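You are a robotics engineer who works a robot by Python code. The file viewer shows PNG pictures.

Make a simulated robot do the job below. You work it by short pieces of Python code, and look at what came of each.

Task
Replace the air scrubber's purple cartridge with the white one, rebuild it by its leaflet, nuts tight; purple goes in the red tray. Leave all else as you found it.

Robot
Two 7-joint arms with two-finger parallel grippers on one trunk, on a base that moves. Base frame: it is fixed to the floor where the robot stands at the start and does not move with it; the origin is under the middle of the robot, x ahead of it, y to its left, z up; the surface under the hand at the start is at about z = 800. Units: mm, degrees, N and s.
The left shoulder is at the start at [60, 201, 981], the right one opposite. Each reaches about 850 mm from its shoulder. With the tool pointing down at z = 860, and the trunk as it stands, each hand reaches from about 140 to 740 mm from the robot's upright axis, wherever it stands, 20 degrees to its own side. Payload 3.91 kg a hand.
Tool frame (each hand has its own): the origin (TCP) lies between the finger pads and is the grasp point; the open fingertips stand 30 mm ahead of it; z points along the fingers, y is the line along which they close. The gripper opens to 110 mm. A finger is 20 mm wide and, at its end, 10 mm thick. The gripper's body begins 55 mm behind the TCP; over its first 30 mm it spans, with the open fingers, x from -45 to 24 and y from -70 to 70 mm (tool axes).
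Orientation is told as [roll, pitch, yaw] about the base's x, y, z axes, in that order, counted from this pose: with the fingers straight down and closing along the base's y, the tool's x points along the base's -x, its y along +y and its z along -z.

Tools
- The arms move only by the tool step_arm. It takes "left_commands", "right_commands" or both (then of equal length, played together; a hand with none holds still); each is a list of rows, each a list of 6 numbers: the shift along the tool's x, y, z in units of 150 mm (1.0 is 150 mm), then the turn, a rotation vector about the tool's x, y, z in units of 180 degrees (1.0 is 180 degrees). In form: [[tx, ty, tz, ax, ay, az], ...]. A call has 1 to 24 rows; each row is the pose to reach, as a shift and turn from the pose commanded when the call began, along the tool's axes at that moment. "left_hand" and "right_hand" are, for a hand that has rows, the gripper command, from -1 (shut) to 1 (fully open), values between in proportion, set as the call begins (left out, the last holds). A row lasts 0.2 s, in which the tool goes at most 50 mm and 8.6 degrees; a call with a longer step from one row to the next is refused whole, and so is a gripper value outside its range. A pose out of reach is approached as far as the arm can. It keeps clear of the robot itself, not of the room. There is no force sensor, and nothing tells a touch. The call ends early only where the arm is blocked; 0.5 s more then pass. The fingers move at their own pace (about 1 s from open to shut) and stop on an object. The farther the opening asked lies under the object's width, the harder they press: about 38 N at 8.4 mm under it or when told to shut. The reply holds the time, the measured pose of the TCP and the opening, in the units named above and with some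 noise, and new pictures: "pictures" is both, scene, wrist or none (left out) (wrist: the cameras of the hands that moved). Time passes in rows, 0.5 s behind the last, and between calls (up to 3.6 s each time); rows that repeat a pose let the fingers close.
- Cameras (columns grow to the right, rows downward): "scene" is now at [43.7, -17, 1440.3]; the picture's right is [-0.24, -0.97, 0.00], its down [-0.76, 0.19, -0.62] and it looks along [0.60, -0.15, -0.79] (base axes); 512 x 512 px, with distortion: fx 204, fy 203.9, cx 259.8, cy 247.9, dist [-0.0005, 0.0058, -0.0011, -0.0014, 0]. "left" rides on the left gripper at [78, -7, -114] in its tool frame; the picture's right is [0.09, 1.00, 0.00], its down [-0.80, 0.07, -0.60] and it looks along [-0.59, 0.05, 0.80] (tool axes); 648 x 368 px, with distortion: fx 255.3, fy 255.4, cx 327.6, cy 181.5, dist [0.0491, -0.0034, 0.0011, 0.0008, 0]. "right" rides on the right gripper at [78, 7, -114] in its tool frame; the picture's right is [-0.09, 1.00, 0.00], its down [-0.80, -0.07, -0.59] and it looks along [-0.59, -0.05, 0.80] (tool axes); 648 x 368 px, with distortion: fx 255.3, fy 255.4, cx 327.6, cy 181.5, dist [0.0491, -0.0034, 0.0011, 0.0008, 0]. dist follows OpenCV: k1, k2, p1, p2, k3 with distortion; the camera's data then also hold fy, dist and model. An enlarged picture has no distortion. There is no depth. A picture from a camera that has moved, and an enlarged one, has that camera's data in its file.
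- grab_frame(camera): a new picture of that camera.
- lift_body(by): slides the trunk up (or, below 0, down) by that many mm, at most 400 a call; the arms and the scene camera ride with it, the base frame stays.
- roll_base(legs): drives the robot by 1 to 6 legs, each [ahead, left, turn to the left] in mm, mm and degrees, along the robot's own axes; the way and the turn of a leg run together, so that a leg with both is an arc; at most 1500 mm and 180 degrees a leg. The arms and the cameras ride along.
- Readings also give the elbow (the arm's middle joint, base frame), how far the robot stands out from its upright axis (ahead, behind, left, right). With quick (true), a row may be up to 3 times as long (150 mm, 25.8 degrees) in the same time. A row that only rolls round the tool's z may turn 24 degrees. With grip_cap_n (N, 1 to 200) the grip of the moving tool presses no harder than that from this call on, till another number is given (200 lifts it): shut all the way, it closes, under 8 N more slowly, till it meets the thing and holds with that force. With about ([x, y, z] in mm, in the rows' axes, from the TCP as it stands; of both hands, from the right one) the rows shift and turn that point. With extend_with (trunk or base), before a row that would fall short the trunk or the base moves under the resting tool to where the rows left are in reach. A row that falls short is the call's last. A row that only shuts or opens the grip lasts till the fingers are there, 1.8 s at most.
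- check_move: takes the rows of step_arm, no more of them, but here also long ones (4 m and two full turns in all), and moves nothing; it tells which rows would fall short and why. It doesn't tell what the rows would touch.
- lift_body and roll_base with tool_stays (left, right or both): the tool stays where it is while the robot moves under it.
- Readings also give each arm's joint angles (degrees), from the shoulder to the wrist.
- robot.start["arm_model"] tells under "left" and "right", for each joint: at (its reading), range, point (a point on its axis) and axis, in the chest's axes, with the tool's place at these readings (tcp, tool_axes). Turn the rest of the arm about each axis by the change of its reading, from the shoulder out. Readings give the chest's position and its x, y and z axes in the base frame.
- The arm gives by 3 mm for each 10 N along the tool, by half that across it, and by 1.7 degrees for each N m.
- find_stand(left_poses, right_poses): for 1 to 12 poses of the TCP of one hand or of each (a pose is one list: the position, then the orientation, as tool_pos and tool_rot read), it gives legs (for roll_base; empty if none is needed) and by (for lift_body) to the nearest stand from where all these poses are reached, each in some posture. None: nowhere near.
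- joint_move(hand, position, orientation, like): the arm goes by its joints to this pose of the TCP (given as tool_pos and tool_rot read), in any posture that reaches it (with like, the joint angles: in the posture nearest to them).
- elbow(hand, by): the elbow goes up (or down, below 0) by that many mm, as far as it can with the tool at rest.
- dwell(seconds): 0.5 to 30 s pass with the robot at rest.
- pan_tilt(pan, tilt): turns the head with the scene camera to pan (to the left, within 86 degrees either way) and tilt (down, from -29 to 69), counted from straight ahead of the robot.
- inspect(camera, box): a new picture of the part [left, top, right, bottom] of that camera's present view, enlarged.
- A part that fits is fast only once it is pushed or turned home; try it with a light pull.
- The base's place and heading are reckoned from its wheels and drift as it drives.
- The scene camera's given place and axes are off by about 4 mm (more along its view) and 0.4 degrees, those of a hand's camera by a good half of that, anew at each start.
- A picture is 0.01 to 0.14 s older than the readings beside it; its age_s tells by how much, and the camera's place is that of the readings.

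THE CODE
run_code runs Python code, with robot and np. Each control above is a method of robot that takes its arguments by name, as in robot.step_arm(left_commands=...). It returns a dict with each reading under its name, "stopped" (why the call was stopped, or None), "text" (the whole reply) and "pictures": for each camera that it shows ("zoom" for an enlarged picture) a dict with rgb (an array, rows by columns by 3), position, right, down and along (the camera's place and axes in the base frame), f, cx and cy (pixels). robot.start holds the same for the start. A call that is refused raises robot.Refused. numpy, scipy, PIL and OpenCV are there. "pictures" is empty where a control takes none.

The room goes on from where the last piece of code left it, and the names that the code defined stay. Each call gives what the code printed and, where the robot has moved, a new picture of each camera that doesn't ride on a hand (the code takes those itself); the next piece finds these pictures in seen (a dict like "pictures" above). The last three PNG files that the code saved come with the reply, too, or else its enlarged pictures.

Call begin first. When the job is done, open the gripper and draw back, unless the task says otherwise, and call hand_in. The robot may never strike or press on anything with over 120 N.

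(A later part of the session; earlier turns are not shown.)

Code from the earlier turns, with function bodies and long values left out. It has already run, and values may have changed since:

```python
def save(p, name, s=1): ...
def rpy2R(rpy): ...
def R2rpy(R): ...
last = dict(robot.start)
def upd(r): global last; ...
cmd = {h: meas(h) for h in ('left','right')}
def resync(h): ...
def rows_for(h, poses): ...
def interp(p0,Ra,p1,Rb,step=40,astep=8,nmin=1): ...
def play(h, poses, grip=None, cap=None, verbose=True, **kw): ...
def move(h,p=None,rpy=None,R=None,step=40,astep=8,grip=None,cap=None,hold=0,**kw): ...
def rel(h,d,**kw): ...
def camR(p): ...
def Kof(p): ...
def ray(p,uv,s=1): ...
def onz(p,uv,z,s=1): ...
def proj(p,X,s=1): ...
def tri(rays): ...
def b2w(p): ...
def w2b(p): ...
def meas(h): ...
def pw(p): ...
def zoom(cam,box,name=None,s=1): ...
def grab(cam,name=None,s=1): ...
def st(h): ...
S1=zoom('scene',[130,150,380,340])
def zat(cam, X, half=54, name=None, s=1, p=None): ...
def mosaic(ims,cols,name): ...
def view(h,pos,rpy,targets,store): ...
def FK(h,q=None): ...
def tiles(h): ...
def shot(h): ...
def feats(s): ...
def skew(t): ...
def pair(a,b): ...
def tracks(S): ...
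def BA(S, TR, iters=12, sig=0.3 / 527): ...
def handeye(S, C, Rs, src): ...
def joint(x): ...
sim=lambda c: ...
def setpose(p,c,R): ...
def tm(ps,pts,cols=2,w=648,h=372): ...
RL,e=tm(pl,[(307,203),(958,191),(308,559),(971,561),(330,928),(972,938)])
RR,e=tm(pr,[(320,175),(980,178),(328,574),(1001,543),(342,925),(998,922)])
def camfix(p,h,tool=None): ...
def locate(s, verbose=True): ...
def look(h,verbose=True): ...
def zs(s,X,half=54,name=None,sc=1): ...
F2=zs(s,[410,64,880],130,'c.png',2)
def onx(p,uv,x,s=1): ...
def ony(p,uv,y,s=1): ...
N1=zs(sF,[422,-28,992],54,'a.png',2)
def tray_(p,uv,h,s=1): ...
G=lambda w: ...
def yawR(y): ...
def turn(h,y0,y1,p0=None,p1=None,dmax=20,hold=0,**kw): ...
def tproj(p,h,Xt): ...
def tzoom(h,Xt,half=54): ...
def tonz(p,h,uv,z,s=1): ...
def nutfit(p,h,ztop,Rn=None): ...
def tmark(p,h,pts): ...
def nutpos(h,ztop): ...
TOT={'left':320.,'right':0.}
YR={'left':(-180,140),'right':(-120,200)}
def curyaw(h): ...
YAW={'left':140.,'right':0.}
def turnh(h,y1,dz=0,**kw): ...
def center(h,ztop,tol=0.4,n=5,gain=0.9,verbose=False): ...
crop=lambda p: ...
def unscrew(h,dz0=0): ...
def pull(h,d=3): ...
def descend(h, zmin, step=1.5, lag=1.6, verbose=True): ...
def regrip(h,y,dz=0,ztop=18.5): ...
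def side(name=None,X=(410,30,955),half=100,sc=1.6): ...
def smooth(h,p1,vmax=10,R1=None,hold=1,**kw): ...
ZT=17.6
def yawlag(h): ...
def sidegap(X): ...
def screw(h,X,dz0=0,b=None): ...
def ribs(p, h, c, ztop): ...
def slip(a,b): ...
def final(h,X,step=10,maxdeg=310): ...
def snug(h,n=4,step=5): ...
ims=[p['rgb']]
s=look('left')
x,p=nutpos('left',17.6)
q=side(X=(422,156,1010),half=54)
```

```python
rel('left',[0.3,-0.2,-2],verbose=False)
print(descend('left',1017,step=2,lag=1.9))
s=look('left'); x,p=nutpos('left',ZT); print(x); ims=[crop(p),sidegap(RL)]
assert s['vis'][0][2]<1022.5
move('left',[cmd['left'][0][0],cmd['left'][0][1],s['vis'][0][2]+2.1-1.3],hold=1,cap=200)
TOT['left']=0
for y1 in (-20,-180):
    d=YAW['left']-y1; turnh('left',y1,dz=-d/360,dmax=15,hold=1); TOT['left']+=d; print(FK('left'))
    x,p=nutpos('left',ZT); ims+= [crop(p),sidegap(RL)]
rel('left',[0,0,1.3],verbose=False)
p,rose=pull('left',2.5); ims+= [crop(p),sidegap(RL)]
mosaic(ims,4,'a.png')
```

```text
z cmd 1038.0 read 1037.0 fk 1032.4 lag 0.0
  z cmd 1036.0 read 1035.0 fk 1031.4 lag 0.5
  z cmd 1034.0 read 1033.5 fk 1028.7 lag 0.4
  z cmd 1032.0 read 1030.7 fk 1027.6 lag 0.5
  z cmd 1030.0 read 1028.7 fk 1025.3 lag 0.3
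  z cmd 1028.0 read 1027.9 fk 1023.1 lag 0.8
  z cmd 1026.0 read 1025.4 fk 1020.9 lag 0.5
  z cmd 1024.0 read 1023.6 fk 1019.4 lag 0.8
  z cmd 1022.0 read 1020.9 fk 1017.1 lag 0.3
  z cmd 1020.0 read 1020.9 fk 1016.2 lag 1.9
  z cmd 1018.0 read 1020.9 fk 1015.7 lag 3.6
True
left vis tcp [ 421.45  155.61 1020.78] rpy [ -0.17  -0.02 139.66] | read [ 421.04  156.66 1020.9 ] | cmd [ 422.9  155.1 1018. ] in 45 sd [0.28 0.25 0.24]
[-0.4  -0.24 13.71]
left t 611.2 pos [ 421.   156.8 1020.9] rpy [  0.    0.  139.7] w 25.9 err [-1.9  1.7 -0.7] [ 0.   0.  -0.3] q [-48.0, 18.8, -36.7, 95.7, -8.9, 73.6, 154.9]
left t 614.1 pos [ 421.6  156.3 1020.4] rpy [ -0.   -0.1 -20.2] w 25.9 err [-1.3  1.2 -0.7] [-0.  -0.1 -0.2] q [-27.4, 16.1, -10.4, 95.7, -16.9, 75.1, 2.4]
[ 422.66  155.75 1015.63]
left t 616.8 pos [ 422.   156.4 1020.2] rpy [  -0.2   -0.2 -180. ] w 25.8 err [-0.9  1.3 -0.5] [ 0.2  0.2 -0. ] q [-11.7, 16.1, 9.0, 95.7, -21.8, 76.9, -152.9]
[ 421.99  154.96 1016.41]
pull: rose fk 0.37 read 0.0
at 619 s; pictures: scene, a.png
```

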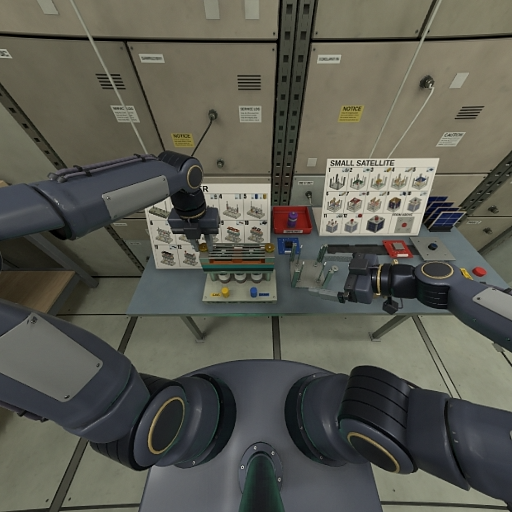

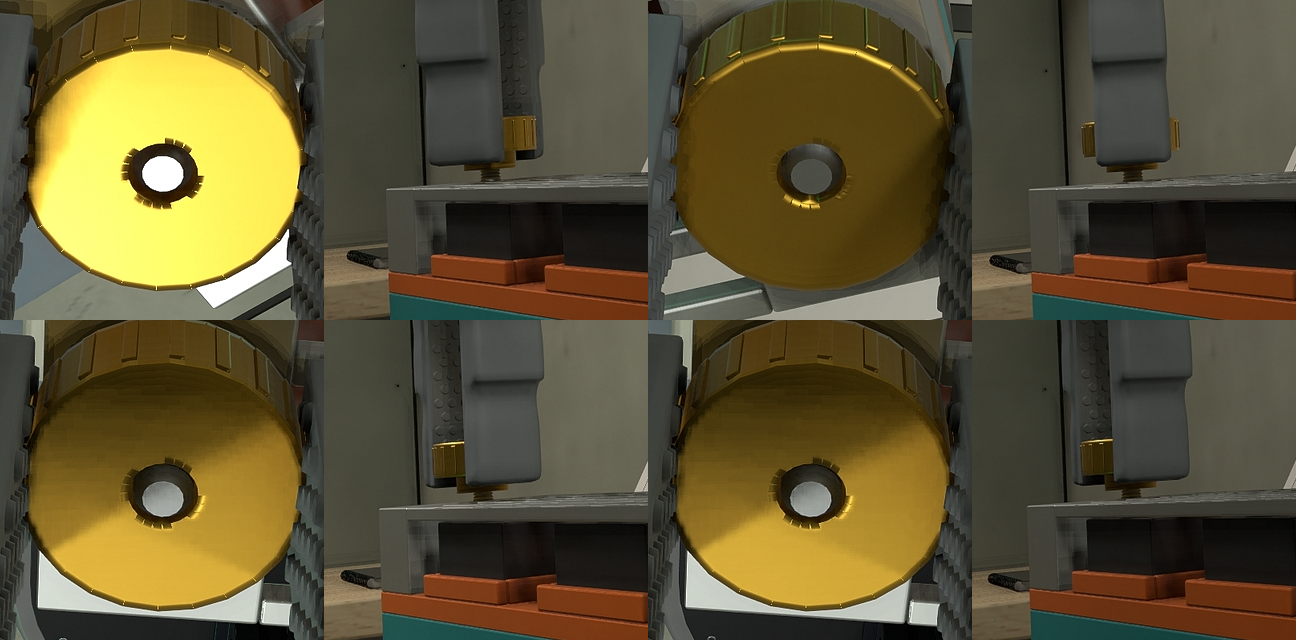

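```python
ims=[]
for i in range(3): ims+=screw('left',RL,dz0=-0.3 if i==0 else 0)[1:]
x=regrip('left',140,0.2,ZT); print(x); st('left')
im2=final('left',RL,maxdeg=320)
mosaic(ims+[im2[-1],sidegap(RL)],4,'a.png')
```

```text
left turns 1.78 ctr [-0.26 -0.42 13.82] w 25.8 25.7 fkz 1017.83 1017.23 read [ 423.01  156.57 1019.1 ] cmd [ 422.9   155.1  1020.81] nut [-1.21 -0.16 13.46] lag -0.2
left turns 2.67 ctr [ 0.17 -0.62 13.74] w 25.7 25.7 fkz 1016.7 1015.96 read [ 421.21  155.12 1018.6 ] cmd [ 423.19  155.98 1019.92] nut [-0.14 -0.14 13.49] lag -0.1
left turns 3.56 ctr [ 0.48  0.36 13.7 ] w 26.1 26.0 fkz 1016.27 1015.31 read [ 421.98  156.17 1018.5 ] cmd [ 423.19  155.98 1019.03] nut [-0.17 -0.19 13.48] lag -0.1
[ 0.51  0.17 13.65]
left t 660.0 pos [ 421.7  156.7 1018.7] rpy [  0.   -0.3 140.1] w 26.5 err [-1.5  0.7 -0.5] [0.2 0.2 0.1] q [-45.3, 18.5, -33.4, 95.7, -9.9, 73.8, 156.2]
turns 3.58 yaw 130 lag -0.00 slip 0.2 w 26.5
turns 3.61 yaw 120 lag 0.00 slip 0.0 w 26.5
turns 3.64 yaw 110 lag -0.10 slip 0.0 w 26.5
turns 3.67 yaw 100 lag 0.10 slip 0.0 w 26.5
turns 3.69 yaw 90 lag -0.10 slip 0.0 w 26.5
turns 3.72 yaw 80 lag -0.10 slip 0.2 w 26.5
turns 3.75 yaw 70 lag 0.00 slip 0.2 w 26.5
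turns 3.78 yaw 60 lag 0.20 slip 0.2 w 26.5
turns 3.81 yaw 50 lag -0.10 slip 0.0 w 26.5
turns 3.83 yaw 40 lag 0.20 slip 0.0 w 26.4
turns 3.86 yaw 30 lag 0.10 slip 0.0 w 26.4
turns 3.89 yaw 20 lag 0.20 slip 0.0 w 26.4
turns 3.92 yaw 10 lag -0.00 slip -0.2 w 26.4
turns 3.94 yaw 0 lag -0.00 slip 0.0 w 26.4
turns 3.97 yaw -10 lag 0.20 slip 0.0 w 26.4
turns 4.00 yaw -20 lag 0.10 slip 0.0 w 26.4
turns 4.03 yaw -30 lag 0.40 slip 0.0 w 26.4
turns 4.06 yaw -40 lag -0.00 slip 0.0 w 26.4
turns 4.08 yaw -50 lag 0.30 slip 0.0 w 26.4
turns 4.11 yaw -60 lag 0.30 slip 0.0 w 26.3
turns 4.14 yaw -70 lag -0.00 slip 0.0 w 26.3
turns 4.17 yaw -80 lag 0.20 slip 0.0 w 26.3
turns 4.19 yaw -90 lag 0.50 slip 0.0 w 26.3
turns 4.22 yaw -100 lag 0.30 slip 0.0 w 26.3
turns 4.25 yaw -110 lag 0.50 slip 0.0 w 26.3
turns 4.28 yaw -120 lag 0.20 slip -0.2 w 26.3
turns 4.31 yaw -130 lag 0.30 slip 0.0 w 26.3
turns 4.33 yaw -140 lag 0.40 slip 0.0 w 26.3
turns 4.36 yaw -150 lag 0.20 slip 0.0 w 26.0
turns 4.39 yaw -160 lag 0.50 slip 8.5 w 26.8
at 678 s; pictures: scene, a.png
```

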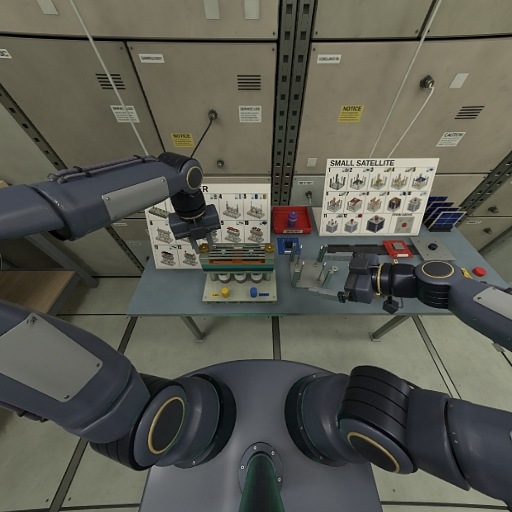

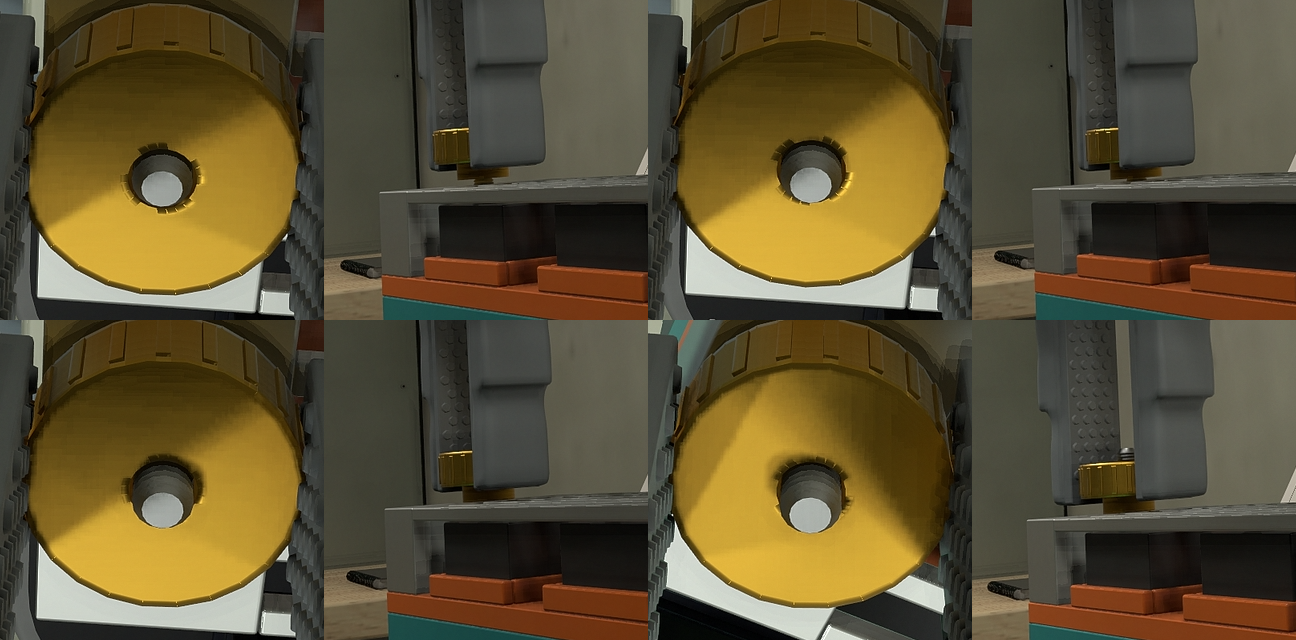

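```python
x=regrip('left',0,-1.3,ZT); print(x); st('left')
ims=snug('left')
move('left',grip=G(44),hold=3); move('left',cmd['left'][0]+[0,0,55],step=10,hold=1)
q=side(X=(422,156,995),half=54)
turnh('left',0,verbose=False)
move('left',[422.7,-28.2,1070],step=30); move('left',[422.7,-28.2,1030],step=15,hold=1); move('left',[422.7,-28.2,1018.3],step=6,hold=1)
x,p=center('left',ZT,tol=0.7,n=4,gain=0.4,verbose=True)
move('left',grip=-1,hold=3)
im2=snug('left',3)
move('left',grip=G(44),hold=3); move('left',cmd['left'][0]+[0,0,65],step=10,hold=1)
mosaic([ims[0],ims[-1],q['rgb'][::-1,::-1][30:350,160:484],im2[0],im2[-1],sidegap(RR)],3,'a.png')
```

```text
[-0.05 -0.01 14.  ]
left t 684.1 pos [ 422.4  155.6 1016.5] rpy [ 0.2  0.1 -0.1] w 25.6 err [-0.8 -0.4 -0.6] [ 0.2  0.1 -0.1] q [-27.3, 16.3, -10.5, 96.1, -16.8, 74.7, 22.4]
lag0 -0.100174406001332
yaw -5 lag 0.90 slip -4.0 w 26.3 [-0.74 -0.24 13.8 ]
yaw -10 lag 0.60 slip -5.0 w 26.5 [-0.63 -0.22 13.87]
yaw -15 lag 0.50 slip -5.0 w 26.9 [-0.69 -0.21 13.92]
yaw -20 lag 0.50 slip -5.2 w 26.9 [-0.4  -0.24 13.94]
left t 688.4 pos [ 420.3  157.  1016.5] rpy [ -0.1   0.1 -19.9] w 44.2 err [-2.9  1.  -0.6] [-0.1  0.1  0.1] q [-24.9, 16.0, -7.6, 96.0, -17.4, 75.0, 3.1]
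left t 690.5 pos [ 421.8  155.3 1072. ] rpy [ -0.1   0.2 -19.9] w 44.2 err [-1.4 -0.6 -0.1] [-0.   0.2  0.1] q [-26.5, 14.5, -6.5, 88.0, -17.0, 84.9, 2.8]
left t 693.6 pos [ 420.8  -28.2 1070.1] rpy [-0.2  0.1 -0.1] w 44.2 err [-1.9 -0.   0.1] [-0.2  0.1 -0.1] q [-44.0, 32.1, -4.9, 74.9, -12.5, 86.1, 41.7]
left t 694.6 pos [ 422.   -29.2 1029.7] rpy [-0.2  0.1 -0.1] w 44.2 err [-0.7 -1.  -0.3] [-0.2  0.1 -0.1] q [-43.0, 33.1, -5.1, 80.9, -12.8, 79.0, 42.2]
left t 695.3 pos [ 421.3  -28.4 1019.1] rpy [-0.2  0.2 -0.1] w 44.2 err [-1.4 -0.2  0.8] [-0.2  0.2 -0.1] q [-42.8, 33.4, -5.2, 82.4, -12.9, 77.2, 42.3]
nut in tool [ 0.28  0.15 13.71] read [ 421.27  -28.38 1019.1 ] fk [ 419.89  -28.43 1015.56]
left t 696.9 pos [ 421.4  -28.  1019.2] rpy [ 0.   0.4 -0.1] w 26.6 err [-1.3  0.2  0.9] [ 0.   0.4 -0.1] q [-42.8, 33.5, -5.2, 82.2, -12.9, 77.4, 42.2]
lag0 -0.09999959384306695
yaw -5 lag -0.30 slip -4.8 w 26.2 [ 0.2  -0.28 13.54]
yaw -10 lag 0.40 slip -4.0 w 25.8 [ 0.68 -0.27 13.56]
yaw -15 lag 0.90 slip -4.0 w 26.4 [ 0.97 -0.19 13.49]
left t 700.3 pos [ 421.2  -29.  1018.3] rpy [  0.    0.  -15.2] w 44.4 err [-1.5 -0.8  0. ] [ 0.   0.  -0.2] q [-40.8, 33.4, -2.0, 82.5, -14.8, 77.4, 28.7]
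left t 702.1 pos [ 422.6  -27.1 1085. ] rpy [  0.1   0.  -15.1] w 44.4 err [-0.1  1.1  1.7] [ 0.1 -0.  -0.1] q [-42.3, 32.1, -1.5, 72.4, -14.3, 88.9, 27.7]
at 702 s; pictures: scene, a.png
```

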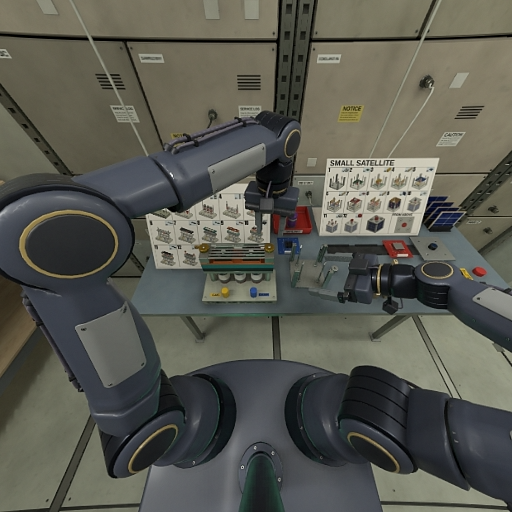

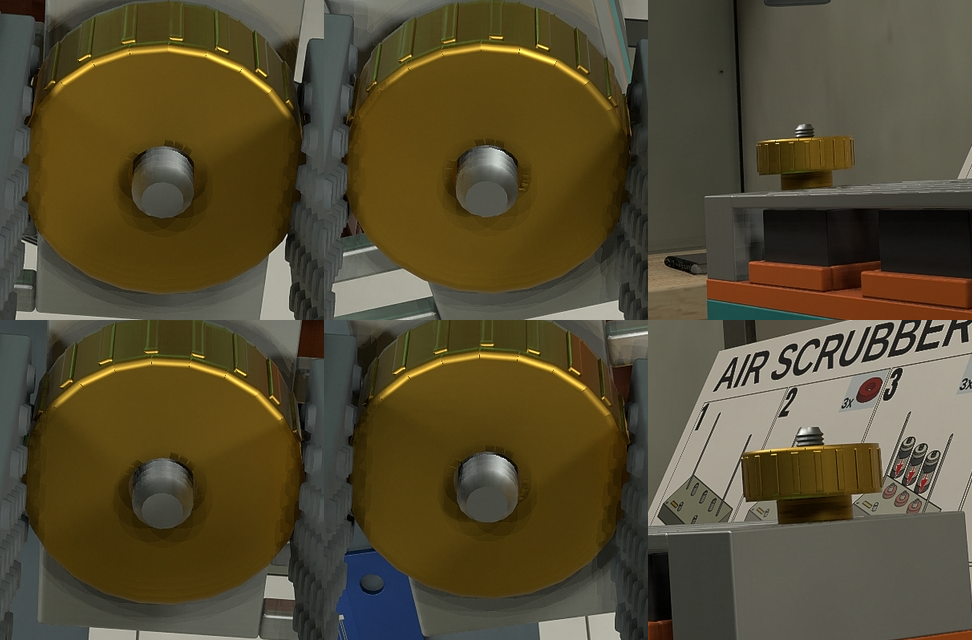

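```python
move('left',[400,150,1110],[0,0,0],grip=1); move('left',[380,330,1120])
move('right',[335,-176,1085]); move('right',[360,-100,1100],[0,-20,0],grip=1); move('right',[330,40,1080],[0,-30,0]); move('right',[325,40,1010],[0,-40,0],hold=2)
s=look('right'); A=zs(s,[410,64,880],130); B=zs(s,[422,-28,992],54)
mosaic([F2['rgb'][::-1,::-1],A['rgb'][::-1,::-1],N1['rgb'][::-1,::-1],B['rgb'][::-1,::-1]],2,'a.png')
move('right',[330,20,1090],[0,-20,0]); move('right',[380,-150,1120],[0,0,0]); move('right',[300,-380,1150],hold=2)
upd(robot.dwell(seconds=2)); print(last['text'])
S2=zoom('scene',[130,150,380,340]); mosaic([S1['rgb'][60:420],S2['rgb'][60:420]],2,'b.png')
zoom('scene',[190,190,330,315],'c.png',2)
```

```text
left t 704.2 pos [ 401.4  150.9 1109.7] rpy [-0.  -0.1  0. ] w 109.9 err [ 1.4  0.9 -0.3] [ 0.  -0.1  0. ] q [-32.1, 11.4, -8.4, 85.7, -16.6, 91.1, 24.5]
left t 705.8 pos [ 379.2  330.6 1121.1] rpy [-0.1 -0.2  0. ] w 109.9 err [-0.8  0.6  1.1] [-0.1 -0.2 -0. ] q [-17.1, 1.4, -18.5, 83.6, -19.4, 94.0, -3.1]
right t 707.5 pos [ 332.  -174.9 1082.8] rpy [ -0.4 -60.   60.3] w 109.5 err [-3.   1.1 -2.2] [-0.1 -0.2 -0. ] q [-40.5, -27.4, -37.9, 125.2, 20.4, 48.5, -73.8]
right t 710.5 pos [ 358.8  -99.1 1099.1] rpy [ -0.  -20.3   0.4] w 109.5 err [-1.2  0.9 -0.9] [ 0.  -0.3  0.4] q [-6.1, 0.7, 35.7, 105.2, -29.8, 73.7, 46.4]
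right t 711.8 pos [ 329.8   40.7 1077.3] rpy [ -0.4 -29.9  -0.1] w 109.5 err [-0.2  0.7 -2.7] [-0.3  0.1 -0.3] q [-28.3, 19.8, 42.3, 104.2, -50.0, 76.7, 83.8]
right t 712.9 pos [ 323.4   41.  1009.3] rpy [ -0.3 -40.    0.1] w 109.5 err [-1.6  1.  -0.7] [-0.2 -0.  -0.1] q [-32.8, 23.4, 39.4, 119.1, -66.6, 68.6, 104.5]
right vis tcp [ 322.16   41.56 1008.3 ] rpy [ -0.27 -40.12   0.1 ] | read [ 323.35   41.01 1009.3 ] | cmd [ 325.   40. 1010.] in 50 sd [0.18 0.38 0.31]
right t 713.9 pos [ 327.8   21.8 1087.1] rpy [  0.2 -19.9   0.1] w 109.5 err [-2.2  1.8 -2.9] [0.2 0.1 0.2] q [-22.6, 18.0, 43.3, 99.8, -39.3, 80.0, 73.4]
right t 715.5 pos [ 378.1 -148.  1121.4] rpy [ 0.1  0.  -0.1] w 109.5 err [-1.9  2.   1.4] [ 0.1 -0.  -0.1] q [1.4, 9.3, 33.8, 87.9, -21.8, 95.1, 32.8]
right t 718.4 pos [ 298.  -378.2 1148.5] rpy [-0.1  0.1  0. ] w 109.5 err [-2.   1.8 -1.5] [-0.1  0.1  0. ] q [24.1, -10.9, 11.6, 86.7, -17.7, 98.9, -16.1]
clock: 720.4
left_tool_pos: [575.0, 188.1, 1120.1]
left_tool_rot: [-0.1, -0.1, -21.2]
left_width: 109.9
left_joint angles: [-17.2, 1.4, -18.5, 83.7, -19.5, 94.0, -3.0]
left_elbow: [277.6, 288.0, 1299.2]
right_tool_pos: [243.4, -442.7, 1148.0]
right_tool_rot: [-0.1, 0.1, -21.2]
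right_width: 109.5
right_joint angles: [24.1, -10.9, 11.5, 86.8, -17.7, 98.8, -16.2]
right_elbow: [-0.8, -253.7, 1303.1]
trunk travel left (down, up): [-425.0, 165.0]
robot x, y, heading: [102.1, 17.8, -21.0]
stands out: [425.0, 287.0, 400.0, 447.0]
chest position: [102.9, 18.5, 984.6]
chest axes: [[0.9324, -0.3614, -0.0009], [0.3614, 0.9324, 0.0], [0.0008, -0.0003, 1.0]]
head pan, tilt: [-0.1, 50.0]
at 720 s; pictures: scene, a.png, b.png, c.png
```

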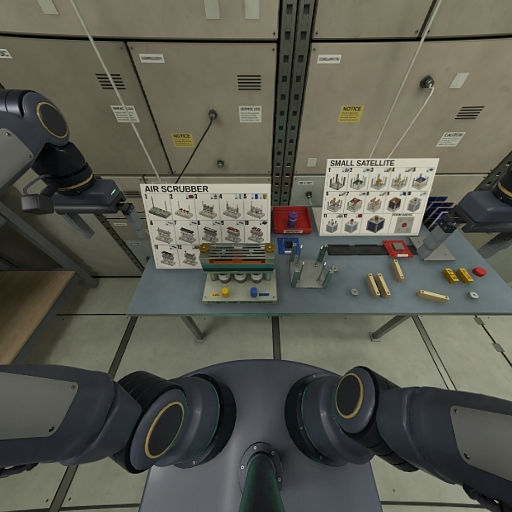

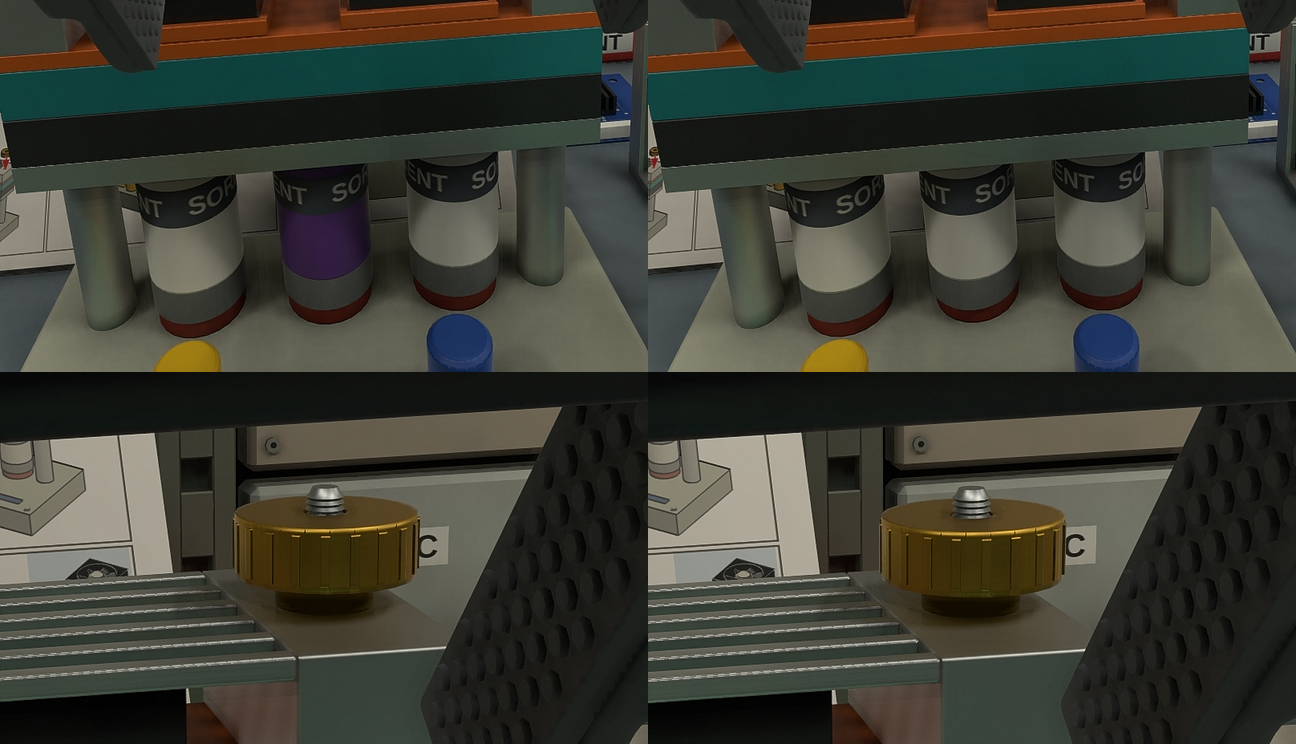

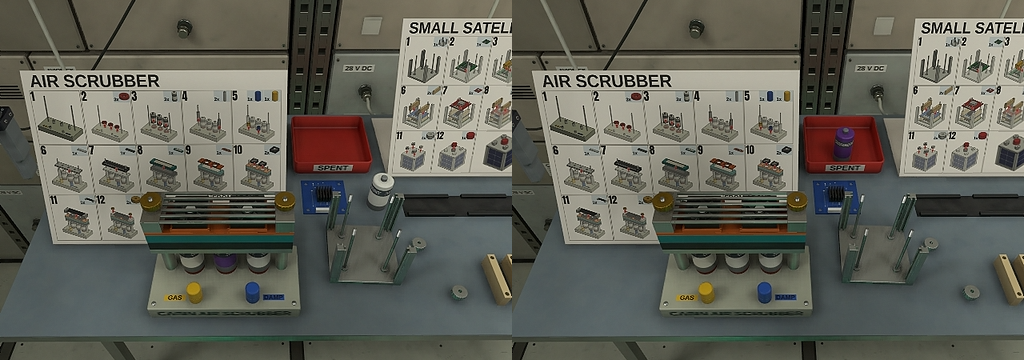

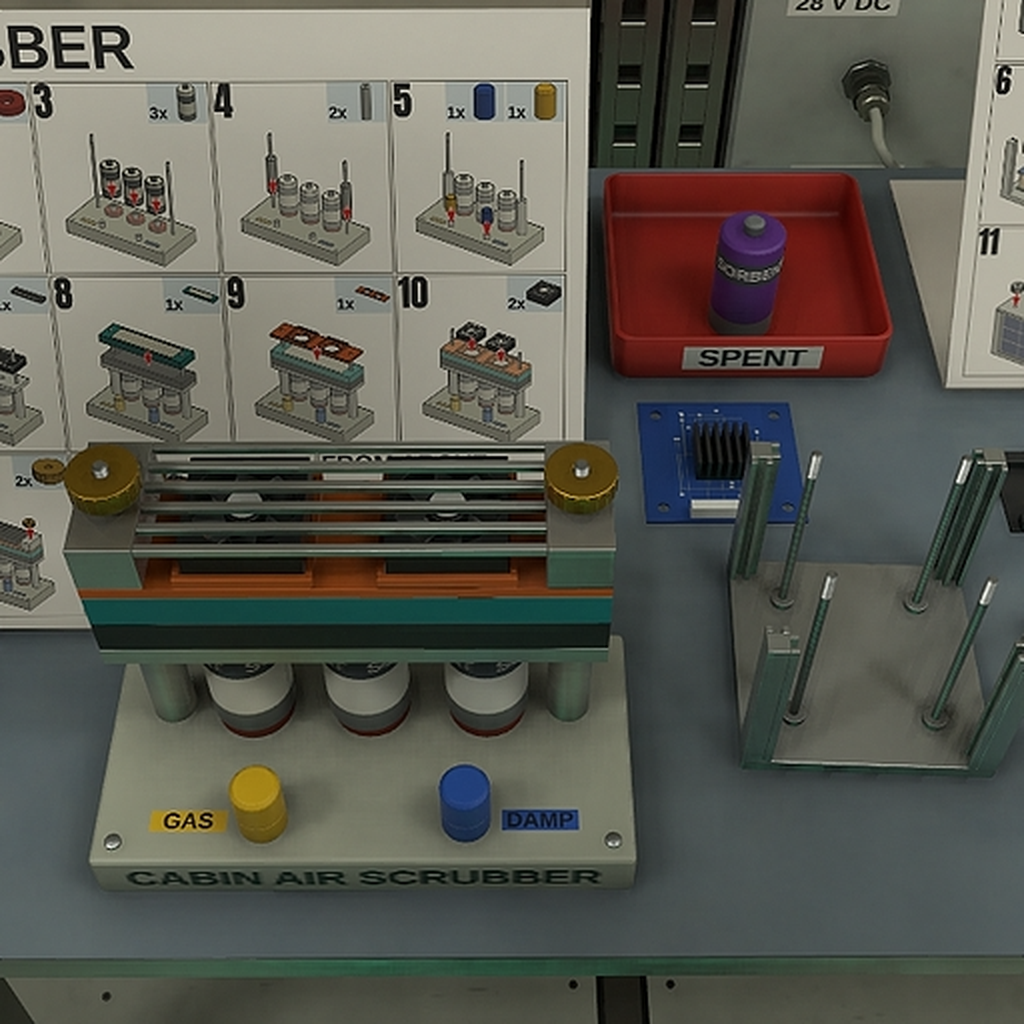

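Request:
hand_in()

```text
Handed in.
```

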